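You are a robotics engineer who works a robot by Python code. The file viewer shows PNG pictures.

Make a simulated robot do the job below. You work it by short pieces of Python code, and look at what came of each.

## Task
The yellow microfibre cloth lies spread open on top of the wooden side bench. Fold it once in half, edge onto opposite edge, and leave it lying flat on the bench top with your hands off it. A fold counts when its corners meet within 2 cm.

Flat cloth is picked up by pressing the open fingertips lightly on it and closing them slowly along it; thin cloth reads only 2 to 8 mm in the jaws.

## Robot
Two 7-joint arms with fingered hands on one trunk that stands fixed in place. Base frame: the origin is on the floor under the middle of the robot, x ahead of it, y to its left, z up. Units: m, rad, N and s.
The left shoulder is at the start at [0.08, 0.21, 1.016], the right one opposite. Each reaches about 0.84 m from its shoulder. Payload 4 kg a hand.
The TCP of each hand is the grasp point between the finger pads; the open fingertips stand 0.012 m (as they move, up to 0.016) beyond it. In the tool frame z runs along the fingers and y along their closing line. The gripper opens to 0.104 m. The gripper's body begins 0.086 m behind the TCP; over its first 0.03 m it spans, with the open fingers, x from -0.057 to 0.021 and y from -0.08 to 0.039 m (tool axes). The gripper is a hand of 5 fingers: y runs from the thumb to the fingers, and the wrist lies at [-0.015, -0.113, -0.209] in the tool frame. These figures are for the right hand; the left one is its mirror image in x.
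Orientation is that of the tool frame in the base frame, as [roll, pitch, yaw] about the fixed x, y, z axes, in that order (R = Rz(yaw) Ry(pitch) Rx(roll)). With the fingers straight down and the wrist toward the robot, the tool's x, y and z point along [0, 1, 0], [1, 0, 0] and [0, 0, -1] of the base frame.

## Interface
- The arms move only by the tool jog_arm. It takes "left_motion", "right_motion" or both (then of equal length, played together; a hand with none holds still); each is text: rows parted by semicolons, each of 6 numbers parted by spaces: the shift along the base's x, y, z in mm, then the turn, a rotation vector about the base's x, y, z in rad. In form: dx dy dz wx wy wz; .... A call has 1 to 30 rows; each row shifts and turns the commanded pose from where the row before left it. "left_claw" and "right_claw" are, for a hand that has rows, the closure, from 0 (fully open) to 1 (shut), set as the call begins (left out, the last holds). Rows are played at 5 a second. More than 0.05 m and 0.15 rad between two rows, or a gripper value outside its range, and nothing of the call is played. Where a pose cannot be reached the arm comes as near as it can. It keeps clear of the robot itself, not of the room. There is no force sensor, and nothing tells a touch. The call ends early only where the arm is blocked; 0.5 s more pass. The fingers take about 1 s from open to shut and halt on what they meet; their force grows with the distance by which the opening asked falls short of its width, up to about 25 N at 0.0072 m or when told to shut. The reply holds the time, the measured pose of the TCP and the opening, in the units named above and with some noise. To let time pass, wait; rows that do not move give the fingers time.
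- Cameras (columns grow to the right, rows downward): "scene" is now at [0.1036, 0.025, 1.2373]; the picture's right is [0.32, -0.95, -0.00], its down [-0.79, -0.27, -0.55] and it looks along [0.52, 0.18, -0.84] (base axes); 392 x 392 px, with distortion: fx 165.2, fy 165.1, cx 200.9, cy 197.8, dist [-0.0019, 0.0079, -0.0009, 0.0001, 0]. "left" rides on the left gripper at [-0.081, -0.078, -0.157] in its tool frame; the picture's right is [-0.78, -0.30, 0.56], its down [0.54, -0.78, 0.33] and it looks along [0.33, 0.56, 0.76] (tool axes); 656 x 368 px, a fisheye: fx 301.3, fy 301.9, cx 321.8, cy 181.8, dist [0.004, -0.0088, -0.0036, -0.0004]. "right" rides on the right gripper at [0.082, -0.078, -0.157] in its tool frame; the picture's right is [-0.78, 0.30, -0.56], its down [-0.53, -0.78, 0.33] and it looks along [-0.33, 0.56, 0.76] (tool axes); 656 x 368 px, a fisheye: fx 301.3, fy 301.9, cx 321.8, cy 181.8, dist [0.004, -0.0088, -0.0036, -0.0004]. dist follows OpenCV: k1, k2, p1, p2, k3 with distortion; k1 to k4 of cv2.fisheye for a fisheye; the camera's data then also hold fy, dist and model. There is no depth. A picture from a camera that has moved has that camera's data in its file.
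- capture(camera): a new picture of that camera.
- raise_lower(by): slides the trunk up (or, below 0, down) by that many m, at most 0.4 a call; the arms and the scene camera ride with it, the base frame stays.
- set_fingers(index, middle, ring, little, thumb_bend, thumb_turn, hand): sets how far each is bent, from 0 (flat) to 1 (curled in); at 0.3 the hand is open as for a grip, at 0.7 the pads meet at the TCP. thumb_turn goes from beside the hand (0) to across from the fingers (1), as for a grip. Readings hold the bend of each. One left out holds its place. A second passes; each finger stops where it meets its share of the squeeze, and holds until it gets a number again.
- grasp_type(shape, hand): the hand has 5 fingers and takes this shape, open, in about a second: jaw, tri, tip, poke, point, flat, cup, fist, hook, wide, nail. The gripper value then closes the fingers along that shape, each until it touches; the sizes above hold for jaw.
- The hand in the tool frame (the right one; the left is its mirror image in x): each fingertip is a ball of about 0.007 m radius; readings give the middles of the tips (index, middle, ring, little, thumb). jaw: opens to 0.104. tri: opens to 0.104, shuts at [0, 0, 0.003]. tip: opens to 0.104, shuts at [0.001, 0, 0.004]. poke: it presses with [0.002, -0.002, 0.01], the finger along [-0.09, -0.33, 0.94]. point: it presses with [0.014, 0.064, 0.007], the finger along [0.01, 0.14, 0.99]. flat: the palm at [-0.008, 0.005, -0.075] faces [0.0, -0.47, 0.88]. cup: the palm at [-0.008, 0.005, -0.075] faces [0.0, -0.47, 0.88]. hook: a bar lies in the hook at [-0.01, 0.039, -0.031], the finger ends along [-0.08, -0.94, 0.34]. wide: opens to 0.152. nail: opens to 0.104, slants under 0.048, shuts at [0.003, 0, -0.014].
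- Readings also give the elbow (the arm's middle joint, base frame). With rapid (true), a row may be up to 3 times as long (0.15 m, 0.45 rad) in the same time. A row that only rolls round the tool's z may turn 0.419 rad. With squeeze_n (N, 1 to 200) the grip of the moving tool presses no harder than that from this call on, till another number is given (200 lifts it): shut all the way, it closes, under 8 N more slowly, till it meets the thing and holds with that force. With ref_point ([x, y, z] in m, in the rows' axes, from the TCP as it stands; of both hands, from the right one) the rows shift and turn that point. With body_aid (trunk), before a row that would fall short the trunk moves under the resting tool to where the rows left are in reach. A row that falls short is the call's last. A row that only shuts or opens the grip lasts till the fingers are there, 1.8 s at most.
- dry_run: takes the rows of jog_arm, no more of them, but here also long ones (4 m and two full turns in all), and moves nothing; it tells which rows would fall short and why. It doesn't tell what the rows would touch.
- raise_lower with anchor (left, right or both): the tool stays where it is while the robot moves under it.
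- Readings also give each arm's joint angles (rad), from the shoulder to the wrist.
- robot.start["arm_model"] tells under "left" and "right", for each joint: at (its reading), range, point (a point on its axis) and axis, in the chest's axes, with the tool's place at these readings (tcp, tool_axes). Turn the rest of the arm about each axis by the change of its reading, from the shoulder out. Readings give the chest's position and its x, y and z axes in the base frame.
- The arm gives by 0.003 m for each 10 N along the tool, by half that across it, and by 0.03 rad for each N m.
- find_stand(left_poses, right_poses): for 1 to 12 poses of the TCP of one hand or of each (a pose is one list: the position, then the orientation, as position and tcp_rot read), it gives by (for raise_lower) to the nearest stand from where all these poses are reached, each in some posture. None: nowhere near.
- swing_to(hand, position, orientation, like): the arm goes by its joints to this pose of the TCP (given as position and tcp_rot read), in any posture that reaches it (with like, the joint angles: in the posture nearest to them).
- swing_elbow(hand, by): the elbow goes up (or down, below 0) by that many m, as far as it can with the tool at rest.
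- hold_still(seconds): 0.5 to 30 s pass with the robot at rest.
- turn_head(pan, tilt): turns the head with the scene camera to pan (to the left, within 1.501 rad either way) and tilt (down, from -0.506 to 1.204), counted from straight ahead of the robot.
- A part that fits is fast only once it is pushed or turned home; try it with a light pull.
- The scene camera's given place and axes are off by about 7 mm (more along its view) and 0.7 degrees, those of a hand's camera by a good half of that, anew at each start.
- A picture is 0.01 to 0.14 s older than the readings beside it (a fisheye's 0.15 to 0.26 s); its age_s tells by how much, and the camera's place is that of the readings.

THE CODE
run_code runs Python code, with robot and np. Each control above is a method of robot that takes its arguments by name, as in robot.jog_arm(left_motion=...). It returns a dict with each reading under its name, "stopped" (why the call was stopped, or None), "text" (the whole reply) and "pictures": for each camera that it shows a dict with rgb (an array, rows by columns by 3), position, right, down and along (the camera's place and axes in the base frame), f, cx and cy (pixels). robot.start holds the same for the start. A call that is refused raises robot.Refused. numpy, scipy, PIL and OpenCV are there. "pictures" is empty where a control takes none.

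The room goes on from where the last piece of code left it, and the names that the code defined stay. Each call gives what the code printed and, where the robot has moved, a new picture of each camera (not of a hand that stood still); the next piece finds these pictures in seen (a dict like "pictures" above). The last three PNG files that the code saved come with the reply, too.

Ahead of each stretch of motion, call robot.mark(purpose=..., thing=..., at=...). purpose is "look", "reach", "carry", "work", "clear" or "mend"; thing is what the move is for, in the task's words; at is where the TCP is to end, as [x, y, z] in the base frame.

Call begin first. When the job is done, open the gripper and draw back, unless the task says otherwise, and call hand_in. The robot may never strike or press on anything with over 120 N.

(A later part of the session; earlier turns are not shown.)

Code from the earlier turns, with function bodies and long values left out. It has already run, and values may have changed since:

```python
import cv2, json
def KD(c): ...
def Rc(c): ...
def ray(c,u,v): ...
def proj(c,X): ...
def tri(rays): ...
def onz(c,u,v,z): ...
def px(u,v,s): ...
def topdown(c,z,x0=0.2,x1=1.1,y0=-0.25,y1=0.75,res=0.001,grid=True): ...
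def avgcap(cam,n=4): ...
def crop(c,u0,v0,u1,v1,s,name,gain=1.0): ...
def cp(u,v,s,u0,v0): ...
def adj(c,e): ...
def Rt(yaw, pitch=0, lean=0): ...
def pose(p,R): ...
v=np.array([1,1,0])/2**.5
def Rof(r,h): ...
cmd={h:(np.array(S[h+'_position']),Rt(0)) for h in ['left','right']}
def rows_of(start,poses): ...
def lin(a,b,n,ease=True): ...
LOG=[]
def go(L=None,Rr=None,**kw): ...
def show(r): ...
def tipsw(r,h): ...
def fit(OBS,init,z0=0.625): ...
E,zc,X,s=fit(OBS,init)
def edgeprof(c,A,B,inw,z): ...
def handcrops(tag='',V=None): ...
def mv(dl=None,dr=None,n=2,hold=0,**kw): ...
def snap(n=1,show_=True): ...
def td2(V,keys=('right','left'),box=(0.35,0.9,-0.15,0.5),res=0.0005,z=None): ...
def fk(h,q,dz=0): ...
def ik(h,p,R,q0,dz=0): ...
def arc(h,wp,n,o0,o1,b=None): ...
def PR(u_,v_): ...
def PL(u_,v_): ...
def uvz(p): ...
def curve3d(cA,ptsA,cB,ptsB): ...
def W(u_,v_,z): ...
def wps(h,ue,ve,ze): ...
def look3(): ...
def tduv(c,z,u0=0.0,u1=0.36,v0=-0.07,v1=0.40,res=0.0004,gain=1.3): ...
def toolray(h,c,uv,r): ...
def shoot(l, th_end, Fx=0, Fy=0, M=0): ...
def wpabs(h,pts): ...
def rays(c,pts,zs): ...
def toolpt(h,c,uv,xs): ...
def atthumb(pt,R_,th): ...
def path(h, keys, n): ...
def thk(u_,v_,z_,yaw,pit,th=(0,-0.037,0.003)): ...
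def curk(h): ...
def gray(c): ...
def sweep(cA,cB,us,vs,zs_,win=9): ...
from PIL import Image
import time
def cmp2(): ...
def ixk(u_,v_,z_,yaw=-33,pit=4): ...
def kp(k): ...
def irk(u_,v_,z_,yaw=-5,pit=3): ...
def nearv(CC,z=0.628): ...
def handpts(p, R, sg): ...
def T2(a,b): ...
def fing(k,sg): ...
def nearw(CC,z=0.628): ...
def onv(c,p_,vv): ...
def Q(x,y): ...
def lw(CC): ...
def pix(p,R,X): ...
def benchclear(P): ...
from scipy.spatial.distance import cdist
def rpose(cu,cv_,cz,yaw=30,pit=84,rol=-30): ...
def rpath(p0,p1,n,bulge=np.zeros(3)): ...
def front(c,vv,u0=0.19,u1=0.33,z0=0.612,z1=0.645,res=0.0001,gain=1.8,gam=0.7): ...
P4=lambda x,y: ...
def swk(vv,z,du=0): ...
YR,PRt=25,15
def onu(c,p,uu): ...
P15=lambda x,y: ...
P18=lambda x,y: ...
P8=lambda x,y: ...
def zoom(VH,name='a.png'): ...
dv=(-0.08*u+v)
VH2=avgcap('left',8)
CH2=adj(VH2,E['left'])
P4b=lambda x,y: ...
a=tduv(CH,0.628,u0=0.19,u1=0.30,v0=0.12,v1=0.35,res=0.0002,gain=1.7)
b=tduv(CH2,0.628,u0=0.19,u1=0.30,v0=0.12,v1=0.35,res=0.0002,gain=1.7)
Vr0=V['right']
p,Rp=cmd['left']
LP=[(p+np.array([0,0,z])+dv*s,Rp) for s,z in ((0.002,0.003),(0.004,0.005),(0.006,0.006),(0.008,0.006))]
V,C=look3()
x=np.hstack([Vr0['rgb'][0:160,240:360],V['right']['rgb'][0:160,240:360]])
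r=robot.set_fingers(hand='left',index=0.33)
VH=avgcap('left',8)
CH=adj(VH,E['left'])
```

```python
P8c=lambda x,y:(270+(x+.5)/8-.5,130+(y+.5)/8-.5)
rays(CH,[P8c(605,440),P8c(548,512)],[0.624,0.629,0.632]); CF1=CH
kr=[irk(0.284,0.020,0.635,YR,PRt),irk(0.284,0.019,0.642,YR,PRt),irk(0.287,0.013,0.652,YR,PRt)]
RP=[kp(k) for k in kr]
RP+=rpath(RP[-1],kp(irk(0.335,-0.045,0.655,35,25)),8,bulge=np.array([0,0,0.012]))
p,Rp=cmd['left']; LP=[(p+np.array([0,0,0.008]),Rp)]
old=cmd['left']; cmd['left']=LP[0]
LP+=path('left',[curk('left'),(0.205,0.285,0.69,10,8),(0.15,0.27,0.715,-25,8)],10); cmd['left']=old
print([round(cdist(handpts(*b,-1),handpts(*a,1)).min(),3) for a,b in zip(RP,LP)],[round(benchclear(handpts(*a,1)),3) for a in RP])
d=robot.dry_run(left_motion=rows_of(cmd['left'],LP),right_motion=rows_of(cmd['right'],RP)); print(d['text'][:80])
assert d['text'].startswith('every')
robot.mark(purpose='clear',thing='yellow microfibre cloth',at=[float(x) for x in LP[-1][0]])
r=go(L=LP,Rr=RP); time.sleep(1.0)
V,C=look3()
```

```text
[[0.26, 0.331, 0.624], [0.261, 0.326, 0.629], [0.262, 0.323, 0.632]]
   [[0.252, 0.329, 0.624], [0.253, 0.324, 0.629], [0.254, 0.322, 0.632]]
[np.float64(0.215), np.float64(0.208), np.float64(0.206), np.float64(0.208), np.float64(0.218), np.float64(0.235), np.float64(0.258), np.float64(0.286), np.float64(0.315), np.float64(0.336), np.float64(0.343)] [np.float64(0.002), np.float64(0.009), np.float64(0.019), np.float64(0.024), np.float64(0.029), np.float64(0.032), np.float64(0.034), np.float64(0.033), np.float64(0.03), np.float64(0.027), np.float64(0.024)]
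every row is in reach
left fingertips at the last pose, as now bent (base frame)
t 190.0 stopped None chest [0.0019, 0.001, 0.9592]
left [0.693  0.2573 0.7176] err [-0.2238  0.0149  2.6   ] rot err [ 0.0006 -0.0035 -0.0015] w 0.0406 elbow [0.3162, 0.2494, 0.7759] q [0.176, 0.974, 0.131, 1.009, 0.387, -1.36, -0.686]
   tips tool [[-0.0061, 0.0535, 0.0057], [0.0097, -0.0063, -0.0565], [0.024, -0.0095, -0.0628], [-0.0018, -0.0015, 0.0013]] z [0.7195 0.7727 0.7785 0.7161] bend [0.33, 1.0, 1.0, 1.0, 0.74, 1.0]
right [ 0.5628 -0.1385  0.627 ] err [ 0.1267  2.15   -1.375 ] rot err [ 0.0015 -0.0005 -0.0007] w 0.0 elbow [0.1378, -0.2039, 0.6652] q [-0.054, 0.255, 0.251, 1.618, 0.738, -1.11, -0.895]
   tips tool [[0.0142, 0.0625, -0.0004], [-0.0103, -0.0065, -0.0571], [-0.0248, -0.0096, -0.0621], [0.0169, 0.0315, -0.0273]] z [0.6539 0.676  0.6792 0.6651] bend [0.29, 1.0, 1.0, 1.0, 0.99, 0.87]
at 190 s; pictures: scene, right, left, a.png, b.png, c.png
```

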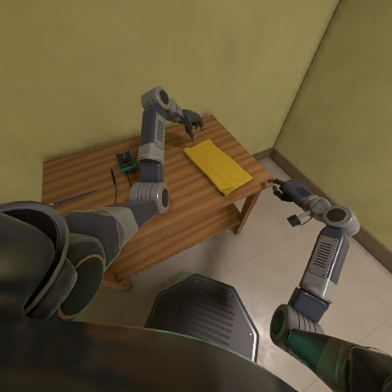

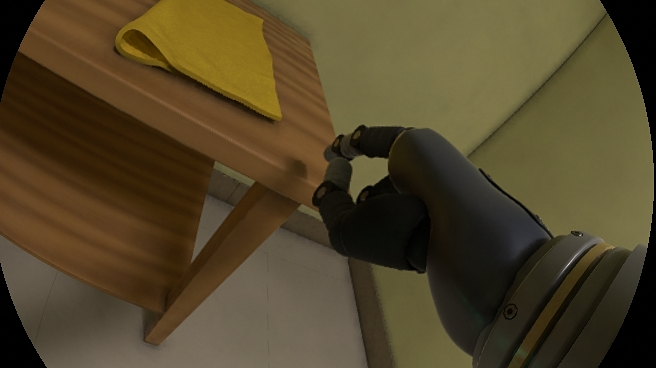

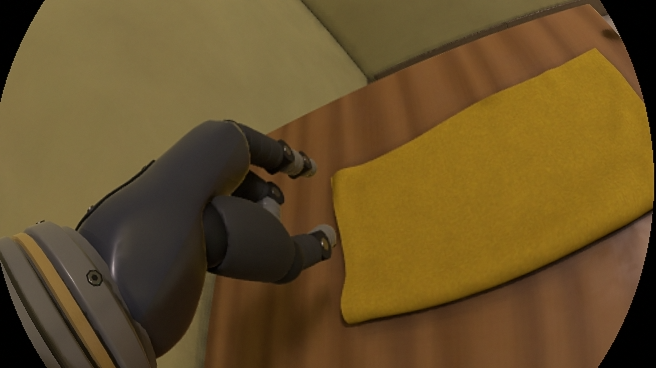

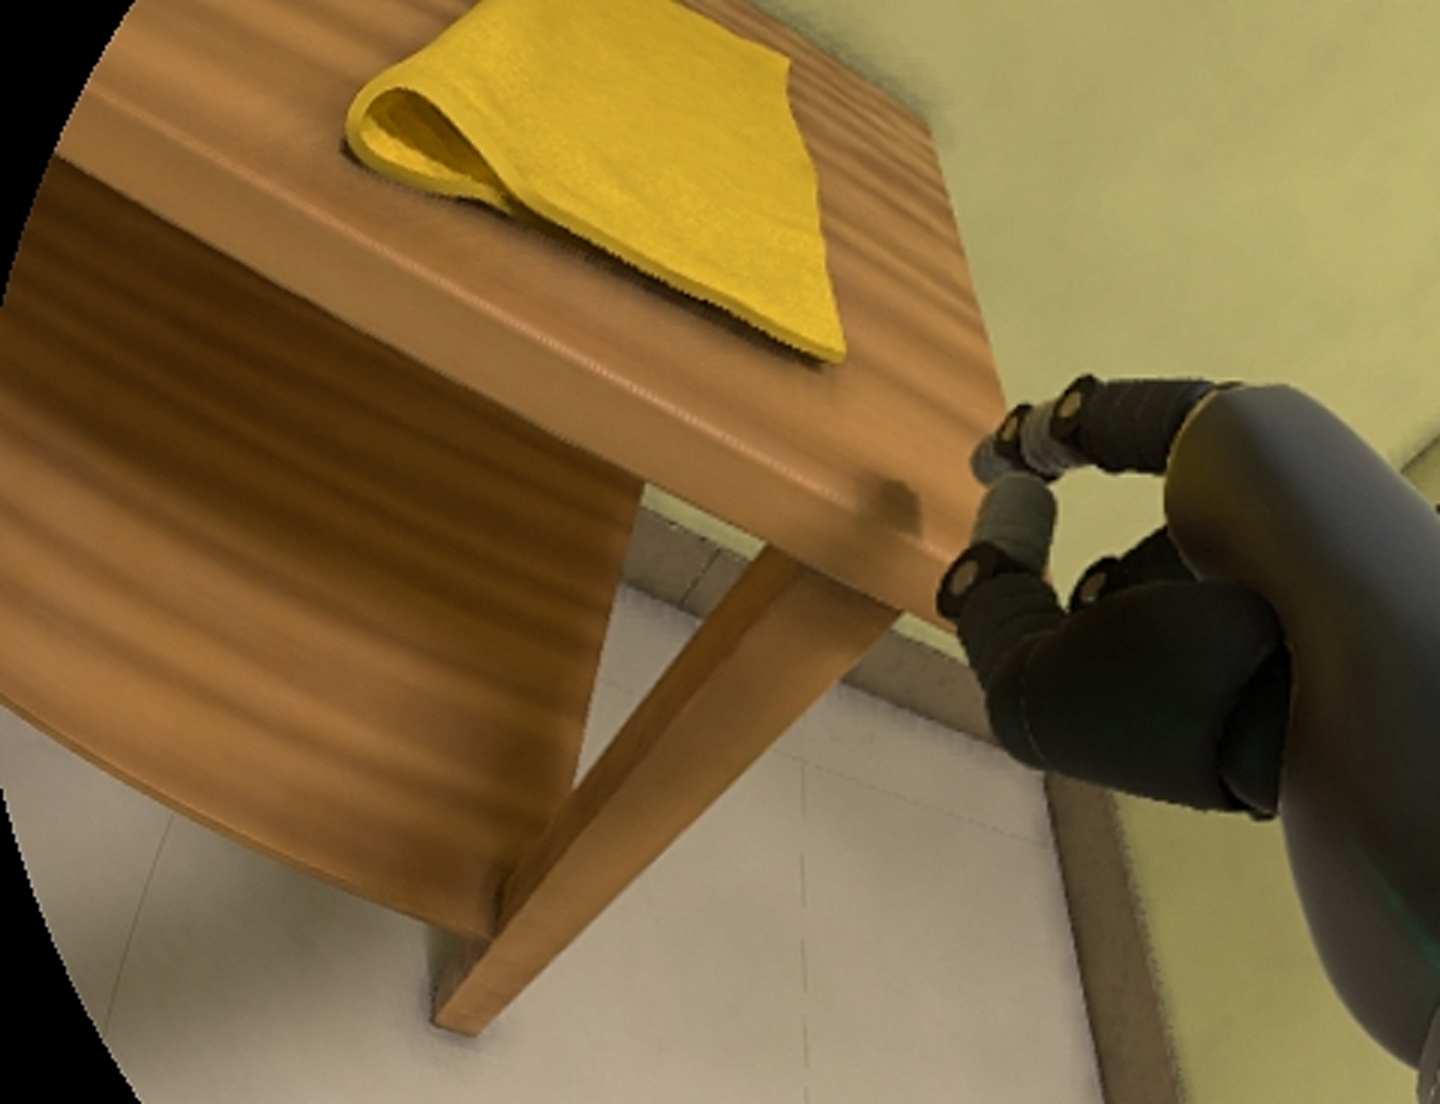

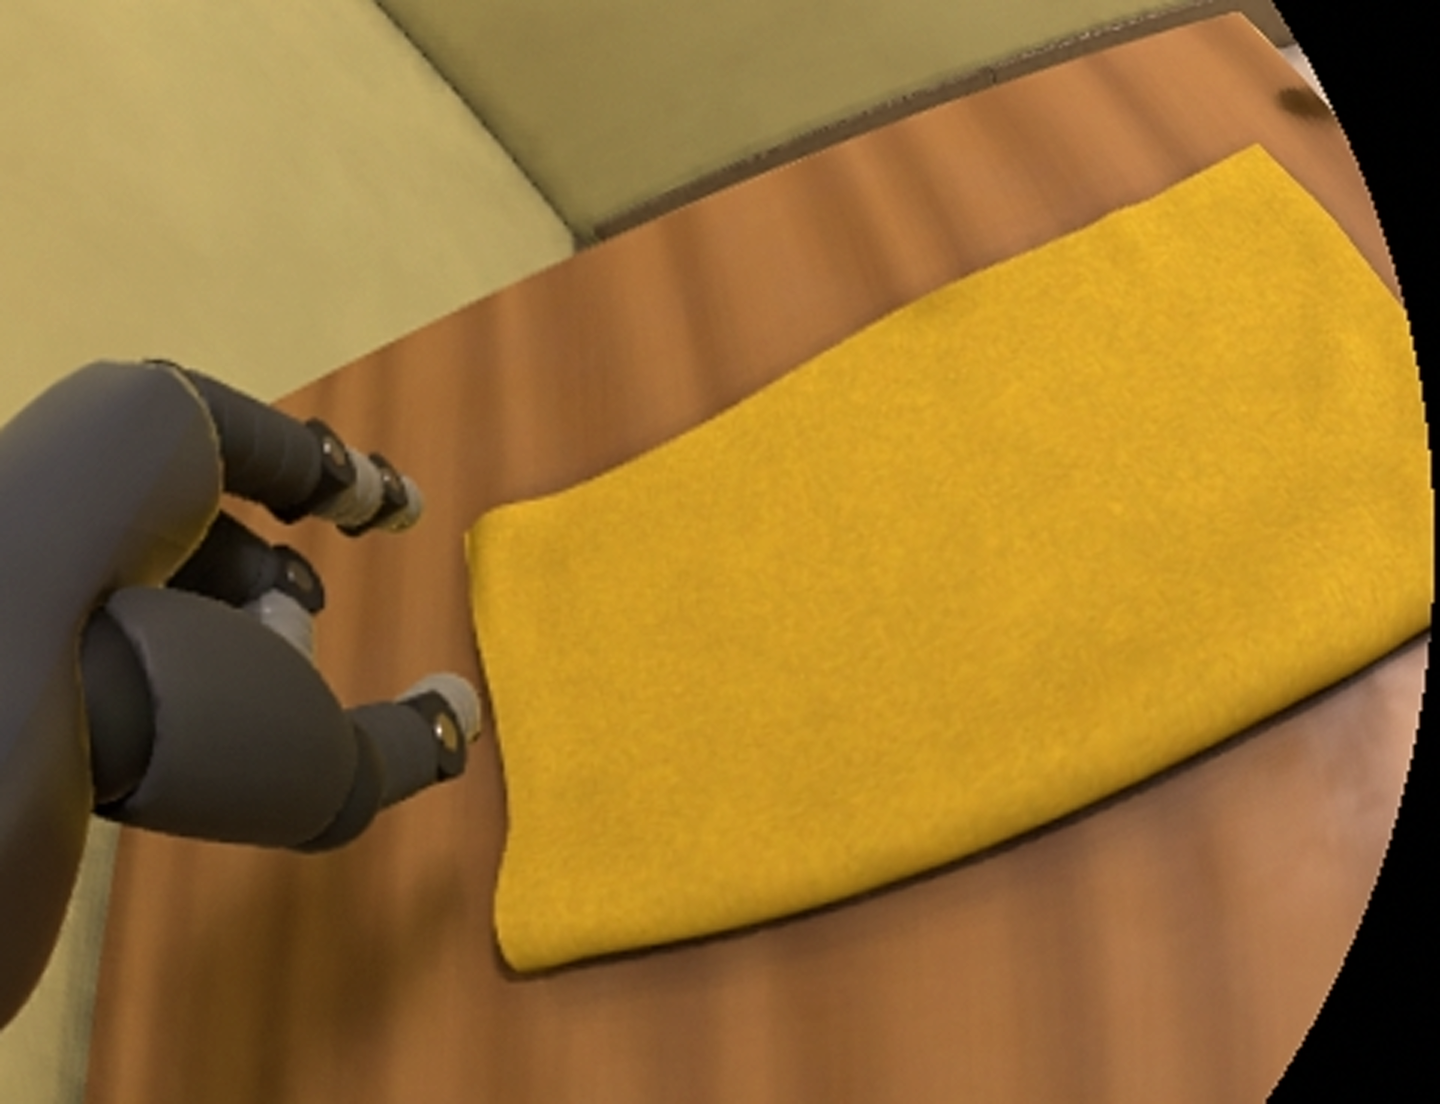

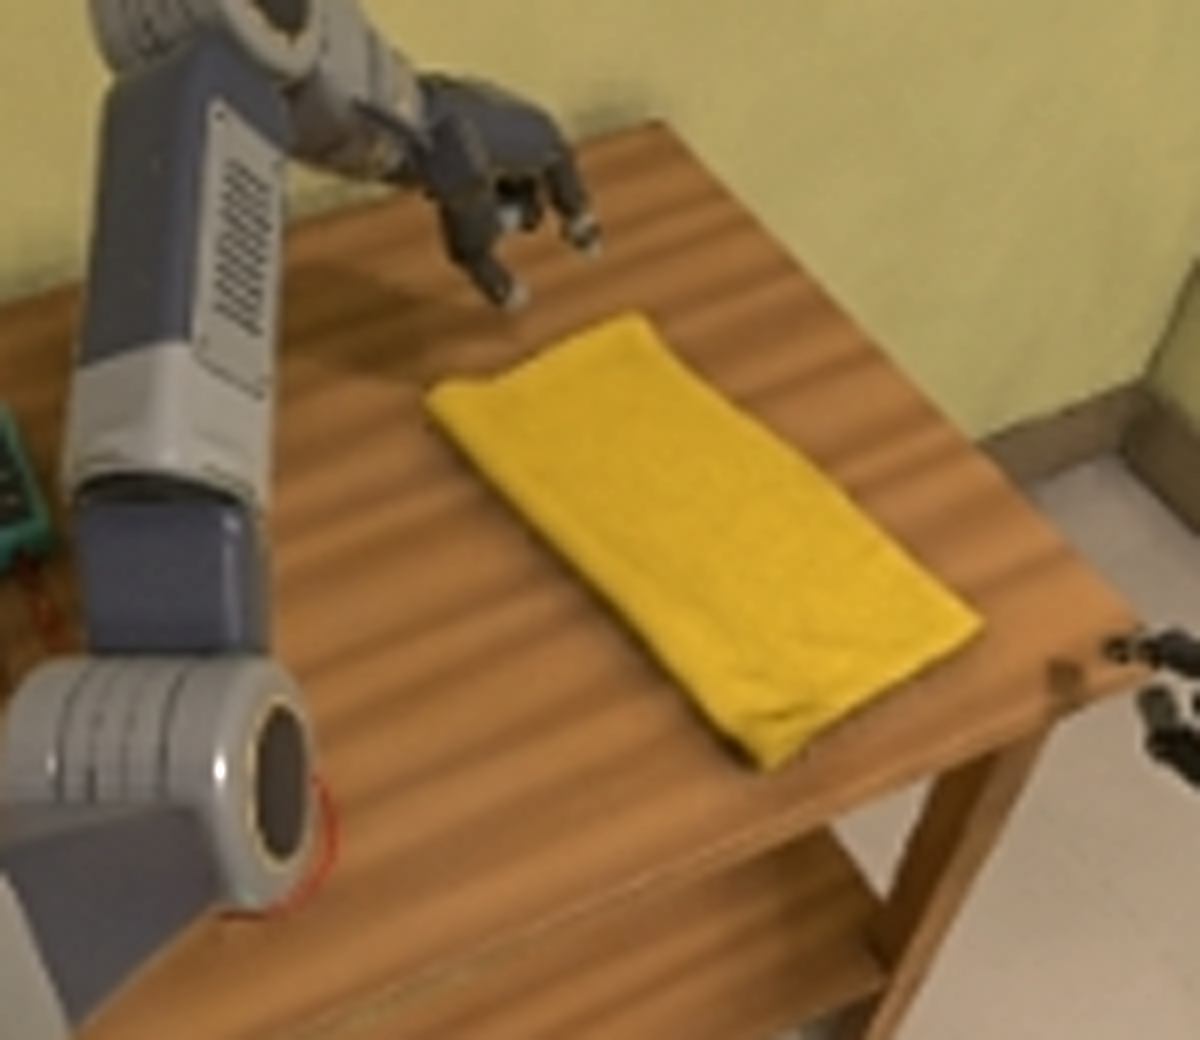

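```python
VL=avgcap('left',10); CL=adj(VL,E['left']); VR=avgcap('right',10); CR=adj(VR,E['right'])
crop(VL,315,150,375,210,18,'b.png',1.6); crop(VR,190,60,300,135,12,'a.png',1.9)
print('top near',T2((846,349),(1259,142)))
im=cv2.resize(CF1['rgb'][175:235,320:385].astype(np.float32),None,fx=18,fy=18,interpolation=cv2.INTER_CUBIC); g=im[...,1]
Image.fromarray(np.clip((g-50)/(65)*255,0,255).astype(np.uint8)).save('c.png')
```

```text
top near (array([0.3027, 0.0106, 0.6344]), [0.0003, 0.0003])
at 190 s; pictures: b.png, a.png, c.png
```

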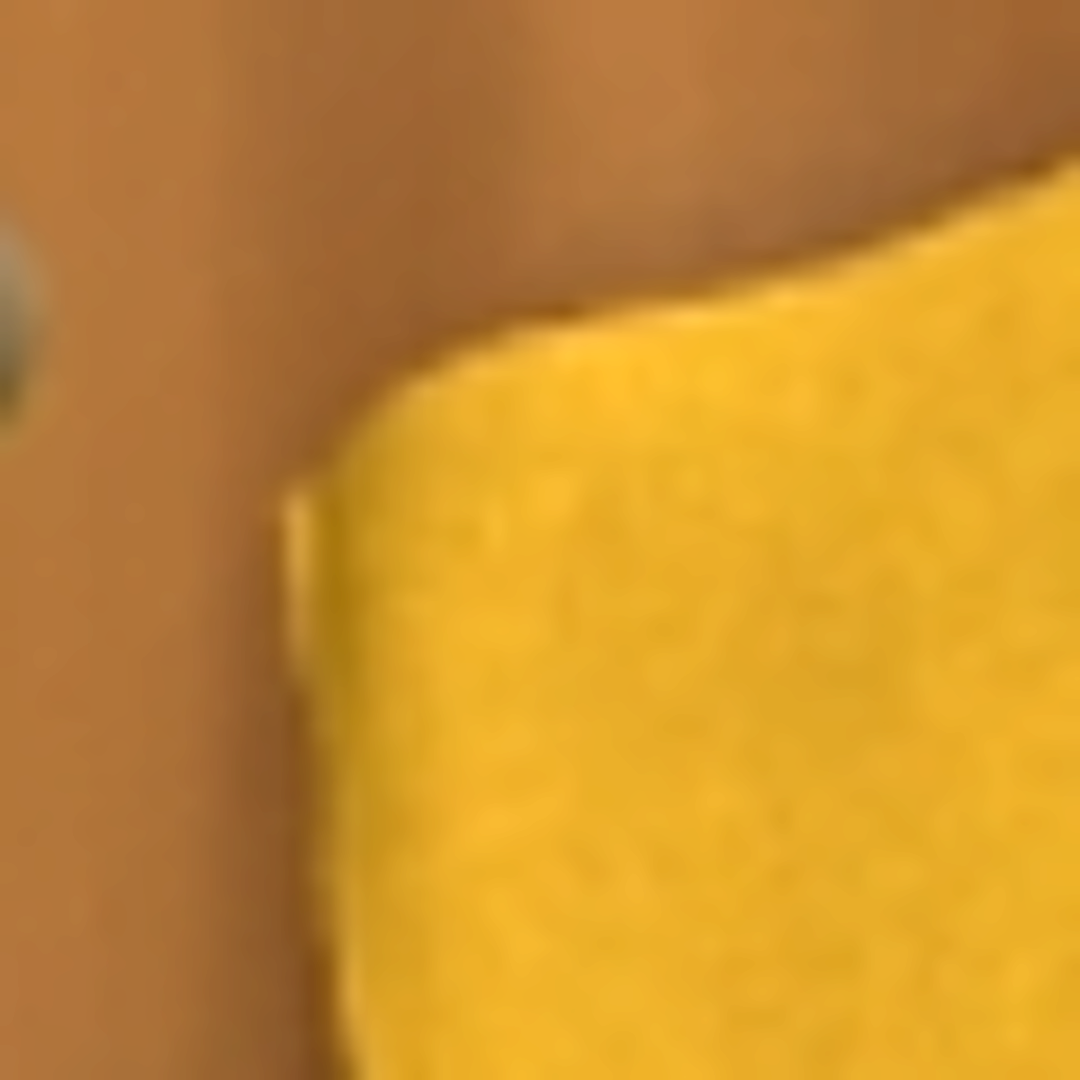

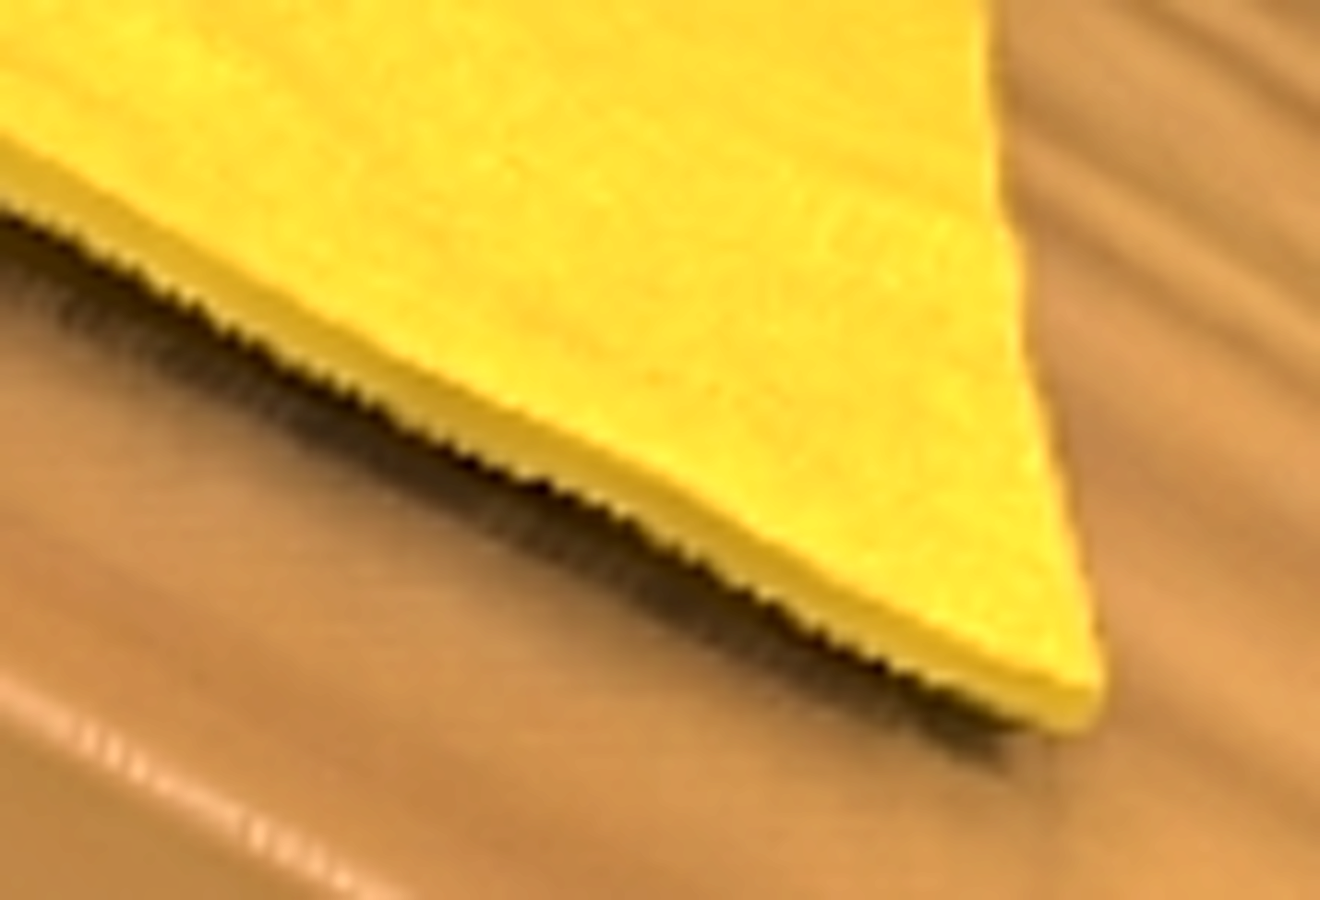

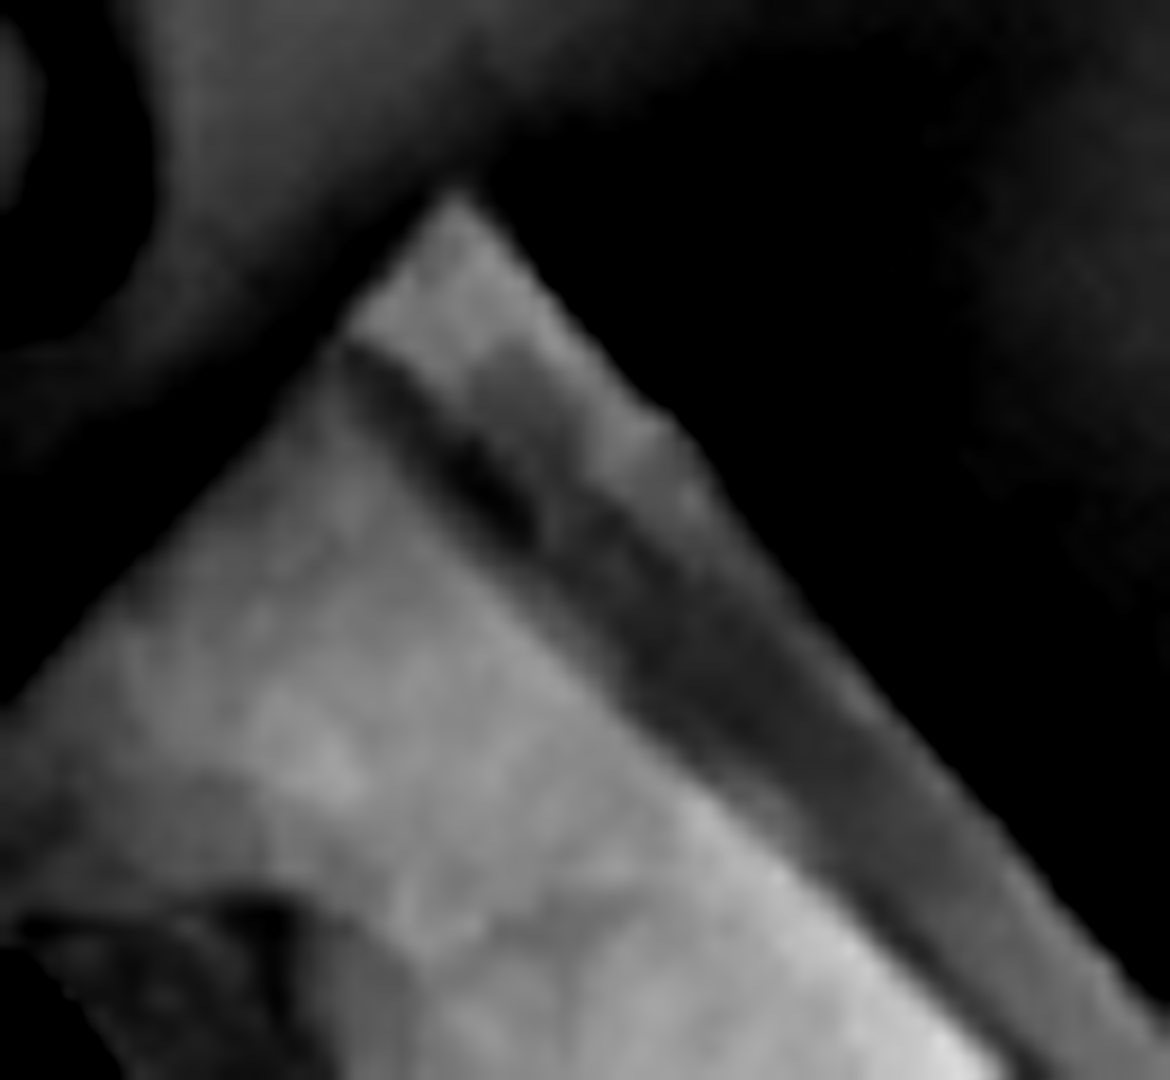

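```python
PF=lambda x,y:(320+(x+.5)/18-.5,175+(y+.5)/18-.5); PLL=lambda x,y:(315+(x+.5)/18-.5,150+(y+.5)/18-.5)
print(uvz(CF1['position']),uvz(CL['position']))
Xb,e=tri([ray(CF1,*PF(458,175)),ray(CL,*PLL(283,478))]); print('bottom',uvz(Xb),e)
for q in [(330,470),(380,405),(450,355),(520,325),(600,310)]:
    for w in [(335,350),(390,450),(480,590)]:
        X,e=tri([ray(CF1,*PF(*w)),ray(CL,*PLL(*q))]); 
        if e[0]<0.0015: print(q,w,uvz(X).round(4),e)
rays(CF1,[PF(540,540),PF(335,350),PF(520,345)],[0.624,0.626,0.628,0.632,0.636])
crop(VR,235,0,285,45,22,'a.png',1.5)
Vs=avgcap('scene',10); crop(Vs,195,130,225,160,32,'b.png',1.3)
```

```text
[0.2923 0.1815 0.7874] [0.0845 0.1585 0.8549]
bottom [0.2602 0.3309 0.6239] [0.0001, 0.0001]
(330, 470) (335, 350) [0.2537 0.3215 0.6317] [0.0, 0.0]
(380, 405) (335, 350) [0.2547 0.3165 0.6357] [0.0011, 0.0011]
(380, 405) (390, 450) [0.2541 0.3145 0.6348] [0.0011, 0.0011]
(450, 355) (390, 450) [0.2549 0.3098 0.6376] [0.0007, 0.0007]
(520, 325) (480, 590) [0.2547 0.3036 0.6375] [0.0005, 0.0005]
   [[0.255, 0.314, 0.624], [0.255, 0.312, 0.626], [0.255, 0.31, 0.628], [0.256, 0.307, 0.632], [0.257, 0.304, 0.636]]
   [[0.252, 0.328, 0.624], [0.252, 0.327, 0.626], [0.253, 0.325, 0.628], [0.254, 0.321, 0.632], [0.255, 0.318, 0.636]]
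   [[0.258, 0.322, 0.624], [0.259, 0.32, 0.626], [0.259, 0.318, 0.628], [0.26, 0.315, 0.632], [0.261, 0.312, 0.636]]
at 190 s; pictures: a.png, b.png
```

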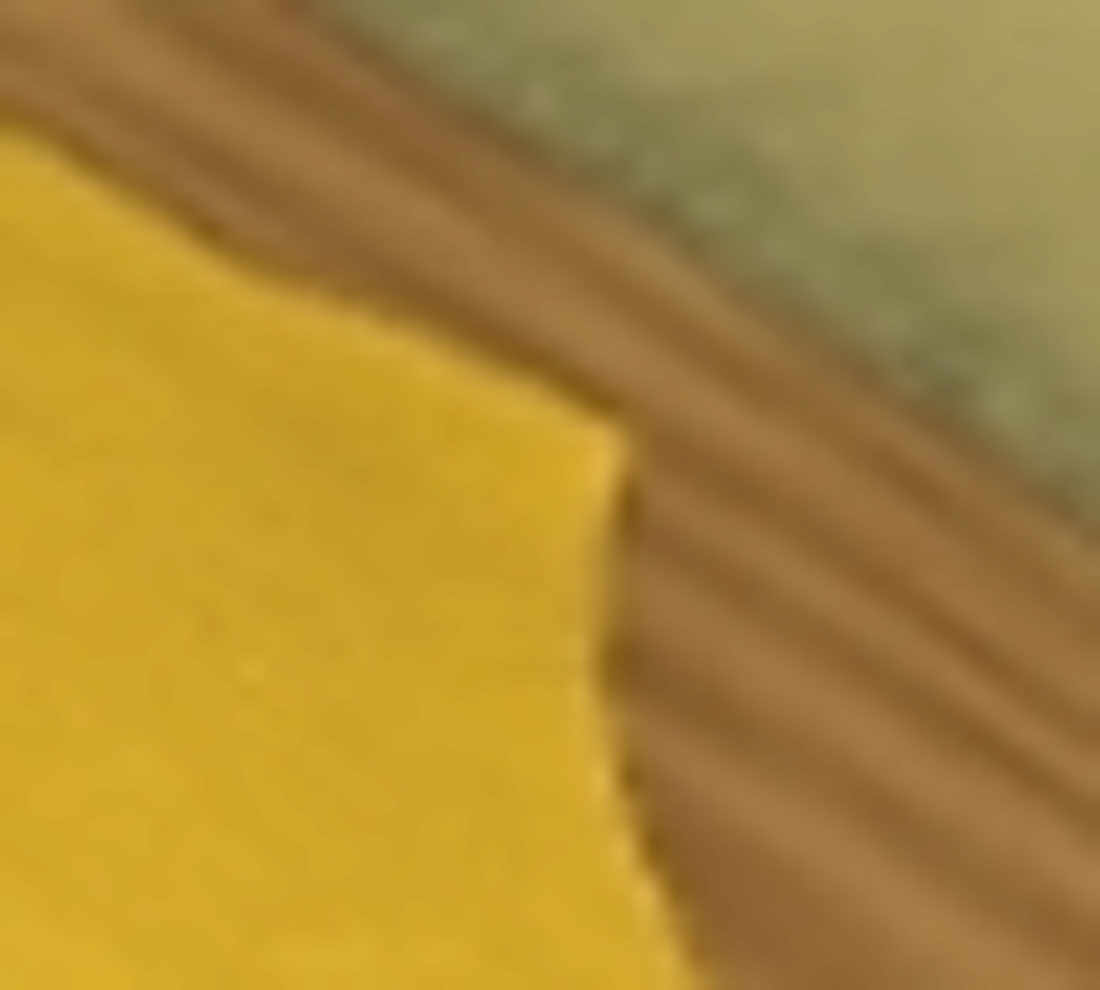

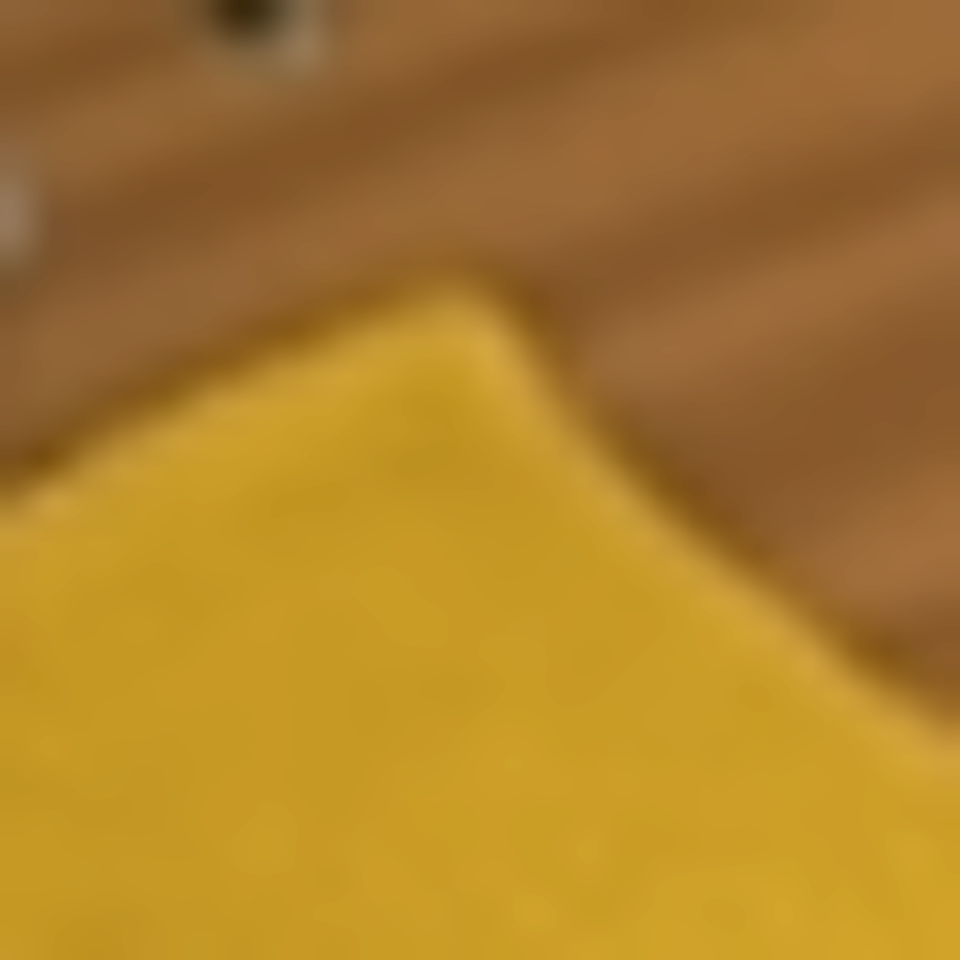

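```python
print(uvz(CR['position']))
Image.fromarray(front(CR,0.008,u0=0.14,u1=0.33,z0=0.605,z1=0.66,res=0.00013,gain=2.5,gam=0.55)).save('a.png')
```

```text
[ 0.2323 -0.2232  0.7378]
at 190 s; pictures: a.png
```

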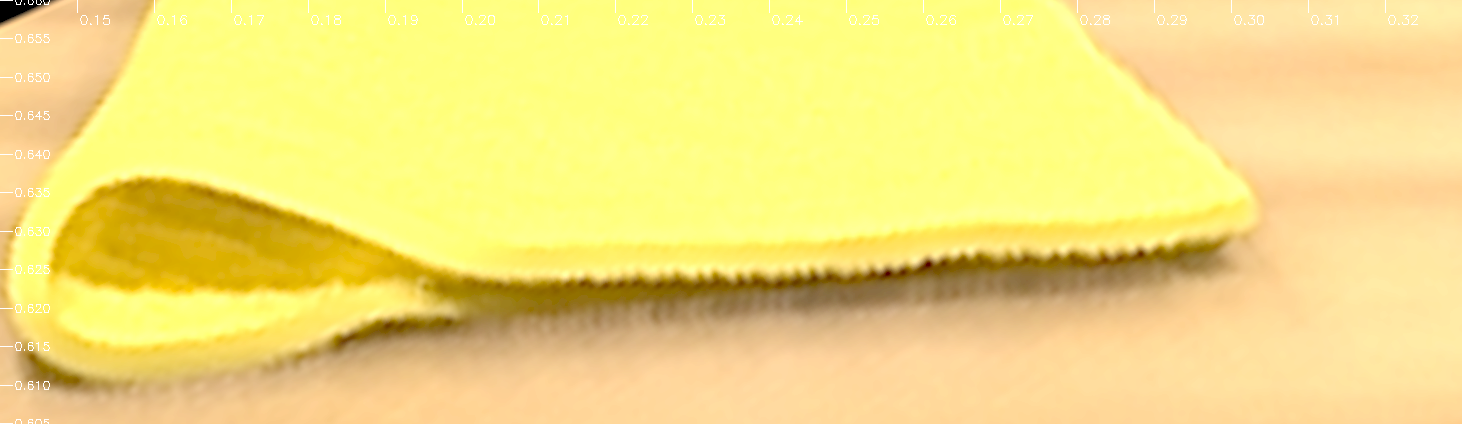

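```python
PB=rpose(0.325,-0.088,0.634,yaw=32); PA=rpose(0.262,-0.088,0.634,yaw=32)
RP=rpath(cmd['right'],PB,13,bulge=-0.03*v+np.array([0,0,0.025]))
print([round(benchclear(handpts(*a,1)),3) for a in RP],[round(cdist(handpts(*cmd['left'],-1),handpts(*a,1)).min(),2) for a in RP])
d=robot.dry_run(right_motion=rows_of(cmd['right'],RP)); print(d['text'][:80])
assert d['text'].startswith('every')
robot.mark(purpose='look',thing='yellow microfibre cloth',at=[float(x) for x in PB[0]])
r=go(Rr=RP); time.sleep(0.5)
CB2=adj(avgcap('right',6),E['right']); print(uvz(CB2['position']))
RP=rpath(cmd['right'],PA,4)
robot.mark(purpose='look',thing='yellow microfibre cloth',at=[float(x) for x in PA[0]])
r=go(Rr=RP); time.sleep(0.5)
CA2=adj(avgcap('right',6),E['right']); print(uvz(CA2['position']))
Image.fromarray(np.vstack([front(CA2,0.01),front(CB2,0.01)])).save('a.png')
```

```text
[np.float64(0.036), np.float64(0.05), np.float64(0.066), np.float64(0.07), np.float64(0.07), np.float64(0.065), np.float64(0.053), np.float64(0.041), np.float64(0.036), np.float64(0.036), np.float64(0.036), np.float64(0.035), np.float64(0.034)] [np.float64(0.34), np.float64(0.33), np.float64(0.33), np.float64(0.32), np.float64(0.32), np.float64(0.31), np.float64(0.3), np.float64(0.29), np.float64(0.28), np.float64(0.27), np.float64(0.25), np.float64(0.24), np.float64(0.24)]
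every row is in reach
right fingertips at the last pose, as now bent (base frame
t 192.9 stopped None chest [0.0037, 0.0016, 0.9589]
left [0.6932 0.2574 0.7173] err [-0.0238  0.1149  2.3   ] rot err [ 0.0006 -0.0035 -0.0015] w 0.0413 elbow [0.3125, 0.2487, 0.7736] q [0.176, 0.972, 0.131, 1.012, 0.387, -1.361, -0.684]
   tips tool [[-0.0056, 0.0542, 0.0039], [0.0097, -0.0063, -0.0565], [0.024, -0.0095, -0.0628], [-0.0018, -0.0015, 0.0013]] z [0.7211 0.7724 0.7782 0.7158] bend [0.33, 1.0, 1.0, 1.0, 0.74, 1.0]
right [ 0.7223 -0.0578  0.7245] err [-0.5248  0.198  -1.0444] rot err [0.0049 0.0008 0.0017] w 0.0 elbow [0.288, -0.1862, 0.7425] q [-0.063, 0.822, 0.447, 0.436, 1.864, -1.281, -2.723]
   tips tool [[0.0142, 0.0625, -0.0004], [-0.0103, -0.0065, -0.0571], [-0.0248, -0.0096, -0.0621], [0.0169, 0.0315, -0.0273]] z [0.7715 0.7298 0.7348 0.7462] bend [0.29, 1.0, 1.0, 1.0, 0.99, 0.87]
[ 0.3233 -0.0903  0.6335]
t 194.7 stopped None chest [0.0034, 0.0017, 0.9589]
left [0.6931 0.2575 0.7174] err [-0.1238  0.2149  2.4   ] rot err [ 0.0006 -0.0035 -0.0015] w 0.0413 elbow [0.3134, 0.2487, 0.7759] q [0.176, 0.972, 0.131, 1.011, 0.387, -1.361, -0.684]
   tips tool [[-0.0056, 0.0542, 0.0039], [0.0097, -0.0063, -0.0565], [0.024, -0.0095, -0.0628], [-0.0018, -0.0015, 0.0013]] z [0.7212 0.7725 0.7783 0.7159] bend [0.33, 1.0, 1.0, 1.0, 0.74, 1.0]
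right [ 0.677  -0.0138  0.7256] err [-1.2771 -0.3497  0.0556] rot err [ 0.0045  0.0047 -0.0013] w 0.0 elbow [0.2306, -0.1608, 0.7013] q [-0.262, 0.618, 0.48, 0.78, 1.916, -1.162, -2.646]
   tips tool [[0.0142, 0.0625, -0.0004], [-0.0103, -0.0065, -0.0571], [-0.0248, -0.0096, -0.0621], [0.0169, 0.0315, -0.0273]] z [0.7727 0.7311 0.7361 0.7474] bend [0.29, 1.0, 1.0, 1.0, 0.99, 0.87]
[ 0.2598 -0.0915  0.6333]
at 195 s; pictures: scene, right, a.png
```

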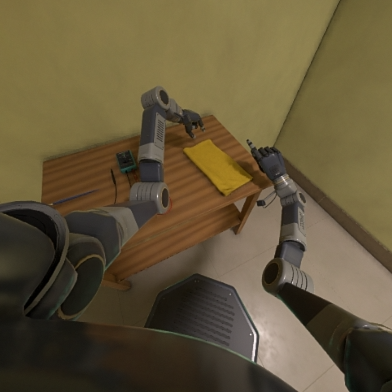

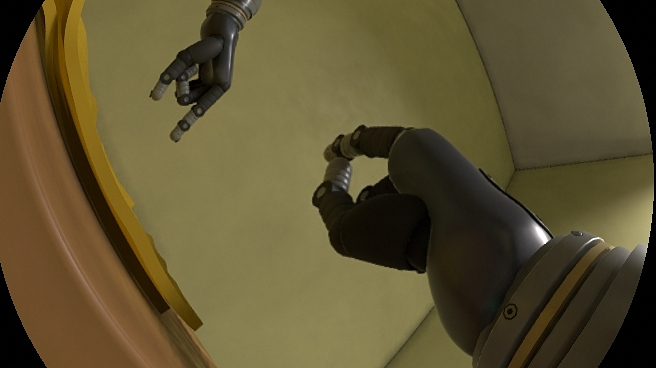

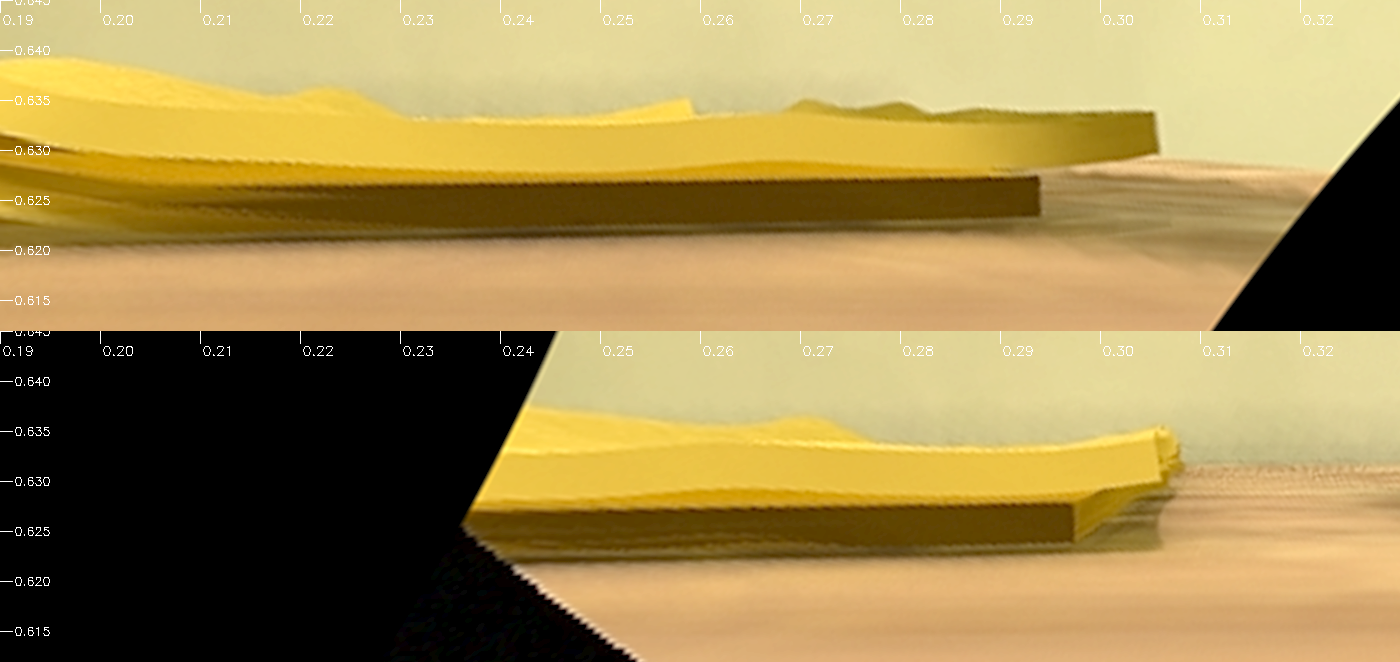

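```python
endR=(np.array([0.46,-0.20,0.76]),Rt(12,30)); endL=(np.array([0.50,0.32,0.78]),Rt(-12,15))
RP=rpath(cmd['right'],endR,13,bulge=-0.015*v+np.array([0,0,0.02])); LP=rpath(cmd['left'],endL,13,bulge=np.array([0,0,0.01]))
print([round(benchclear(handpts(*a,1)),3) for a in RP],[round(benchclear(handpts(*a,-1)),3) for a in LP])
d=robot.dry_run(left_motion=rows_of(cmd['left'],LP),right_motion=rows_of(cmd['right'],RP)); print(d['text'][:200])
assert d['text'].startswith('every')
robot.mark(purpose='clear',thing='yellow microfibre cloth',at=[float(x) for x in endR[0]])
r=go(L=LP,Rr=RP)
r=robot.grasp_type(shape='jaw',hand='left'); r=robot.grasp_type(shape='jaw',hand='right'); show(r)
time.sleep(2)
V,C=look3()
Vs=avgcap('scene',8); Cs2=adj(Vs,E['scene'])
Image.fromarray(tduv(Cs2,0.628,u0=0.06,u1=0.35,v0=-0.05,v1=0.38,res=0.0004,gain=1.3)).save('a.png')
s0=robot.start['pictures']['scene']['rgb']
x=np.hstack([s0[110:260,40:290],Vs['rgb'][110:260,40:290]]); Image.fromarray(np.clip(cv2.resize(x,None,fx=3,fy=3,interpolation=cv2.INTER_CUBIC)*1.3,0,255).astype(np.uint8)).save('c.png')
```

```text
[np.float64(0.041), np.float64(0.049), np.float64(0.058), np.float64(0.068), np.float64(0.088), np.float64(0.111), np.float64(0.136), np.float64(0.159), np.float64(0.179), np.float64(0.193), np.float64(0.197), np.float64(0.201), np.float64(0.204)] [np.float64(0.095), np.float64(0.101), np.float64(0.108), np.float64(0.114), np.float64(0.12), np.float64(0.126), np.float64(0.132), np.float64(0.136), np.float64(0.14), np.float64(0.143), np.float64(0.146), np.float64(0.147), np.float64(0.148)]
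every row is in reach
left fingertips at the last pose, as now bent (base frame): [[0.551, 0.303, 0.792], [0.481, 0.334, 0.835], [0.481, 0.348, 0.841], [0.483, 0.361, 0.844], [0.498, 0.319, 0.781]]
ri
t 198.5 stopped None chest [0.0016, 0.0005, 0.9591]
left [0.5027 0.3204 0.7807] err [2.7 0.4 0.7] rot err [ 0.0034  0.0015 -0.0054] w 0.0413 elbow [0.2314, 0.2492, 0.7011] q [0.302, 0.613, 0.293, 1.937, 0.459, -1.815, -0.539]
   tips tool [[-0.0056, 0.0542, 0.0039], [0.0097, -0.0063, -0.0565], [0.024, -0.0095, -0.0628], [-0.0018, -0.0015, 0.0013]] z [0.7908 0.8337 0.839  0.7791] bend [0.33, 1.0, 1.0, 1.0, 0.74, 1.0]
right [ 0.4596 -0.1986  0.7586] err [-0.4  1.4 -1.4] rot err [ 0.0006 -0.0029  0.0058] w 0.0 elbow [0.0707, -0.2027, 0.6582] q [-0.241, 0.033, 0.501, 2.32, 0.452, -1.255, -0.36]
   tips tool [[0.0142, 0.0625, -0.0004], [-0.0103, -0.0065, -0.0571], [-0.0248, -0.0096, -0.0621], [0.0169, 0.0315, -0.0273]] z [0.7904 0.8047 0.8075 0.798 ] bend [0.29, 1.0, 1.0, 1.0, 0.99, 0.87]
t 200.3 stopped None chest [0.0016, 0.0005, 0.9591]
left [0.5028 0.3204 0.7807] err [2.8 0.4 0.7] rot err [ 0.0034  0.0015 -0.0054] w 0.1029 elbow [0.2314, 0.2492, 0.7011] q [0.302, 0.613, 0.293, 1.937, 0.459, -1.815, -0.539]
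   tips tool [[-0.0062, 0.0567, 0.0022], [0.0113, 0.0587, 0.0041], [0.0277, 0.06, -0.0004], [0.0, -0.0579, 0.0017]] z [0.7931 0.7918 0.7966 0.7642] bend [0.31, 0.3, 0.3, 0.3, 0.33, 0.97]
right [ 0.4596 -0.1986  0.7583] err [-0.4  1.4 -1.7] rot err [ 0.0002 -0.001   0.0058] w 0.0962 elbow [0.0707, -0.2027, 0.6582] q [-0.241, 0.033, 0.501, 2.318, 0.452, -1.257, -0.36]
   tips tool [[0.0056, 0.0568, 0.0031], [-0.0116, 0.0553, 0.0056], [-0.0265, 0.0486, 0.0023], [0.0024, -0.0533, 0.0045]] z [0.7841 0.7812 0.7807 0.7277] bend [0.31, 0.33, 0.37, 0.42, 0.33, 0.97]
at 201 s; pictures: scene, right, left, b.png, a.png, c.png
```

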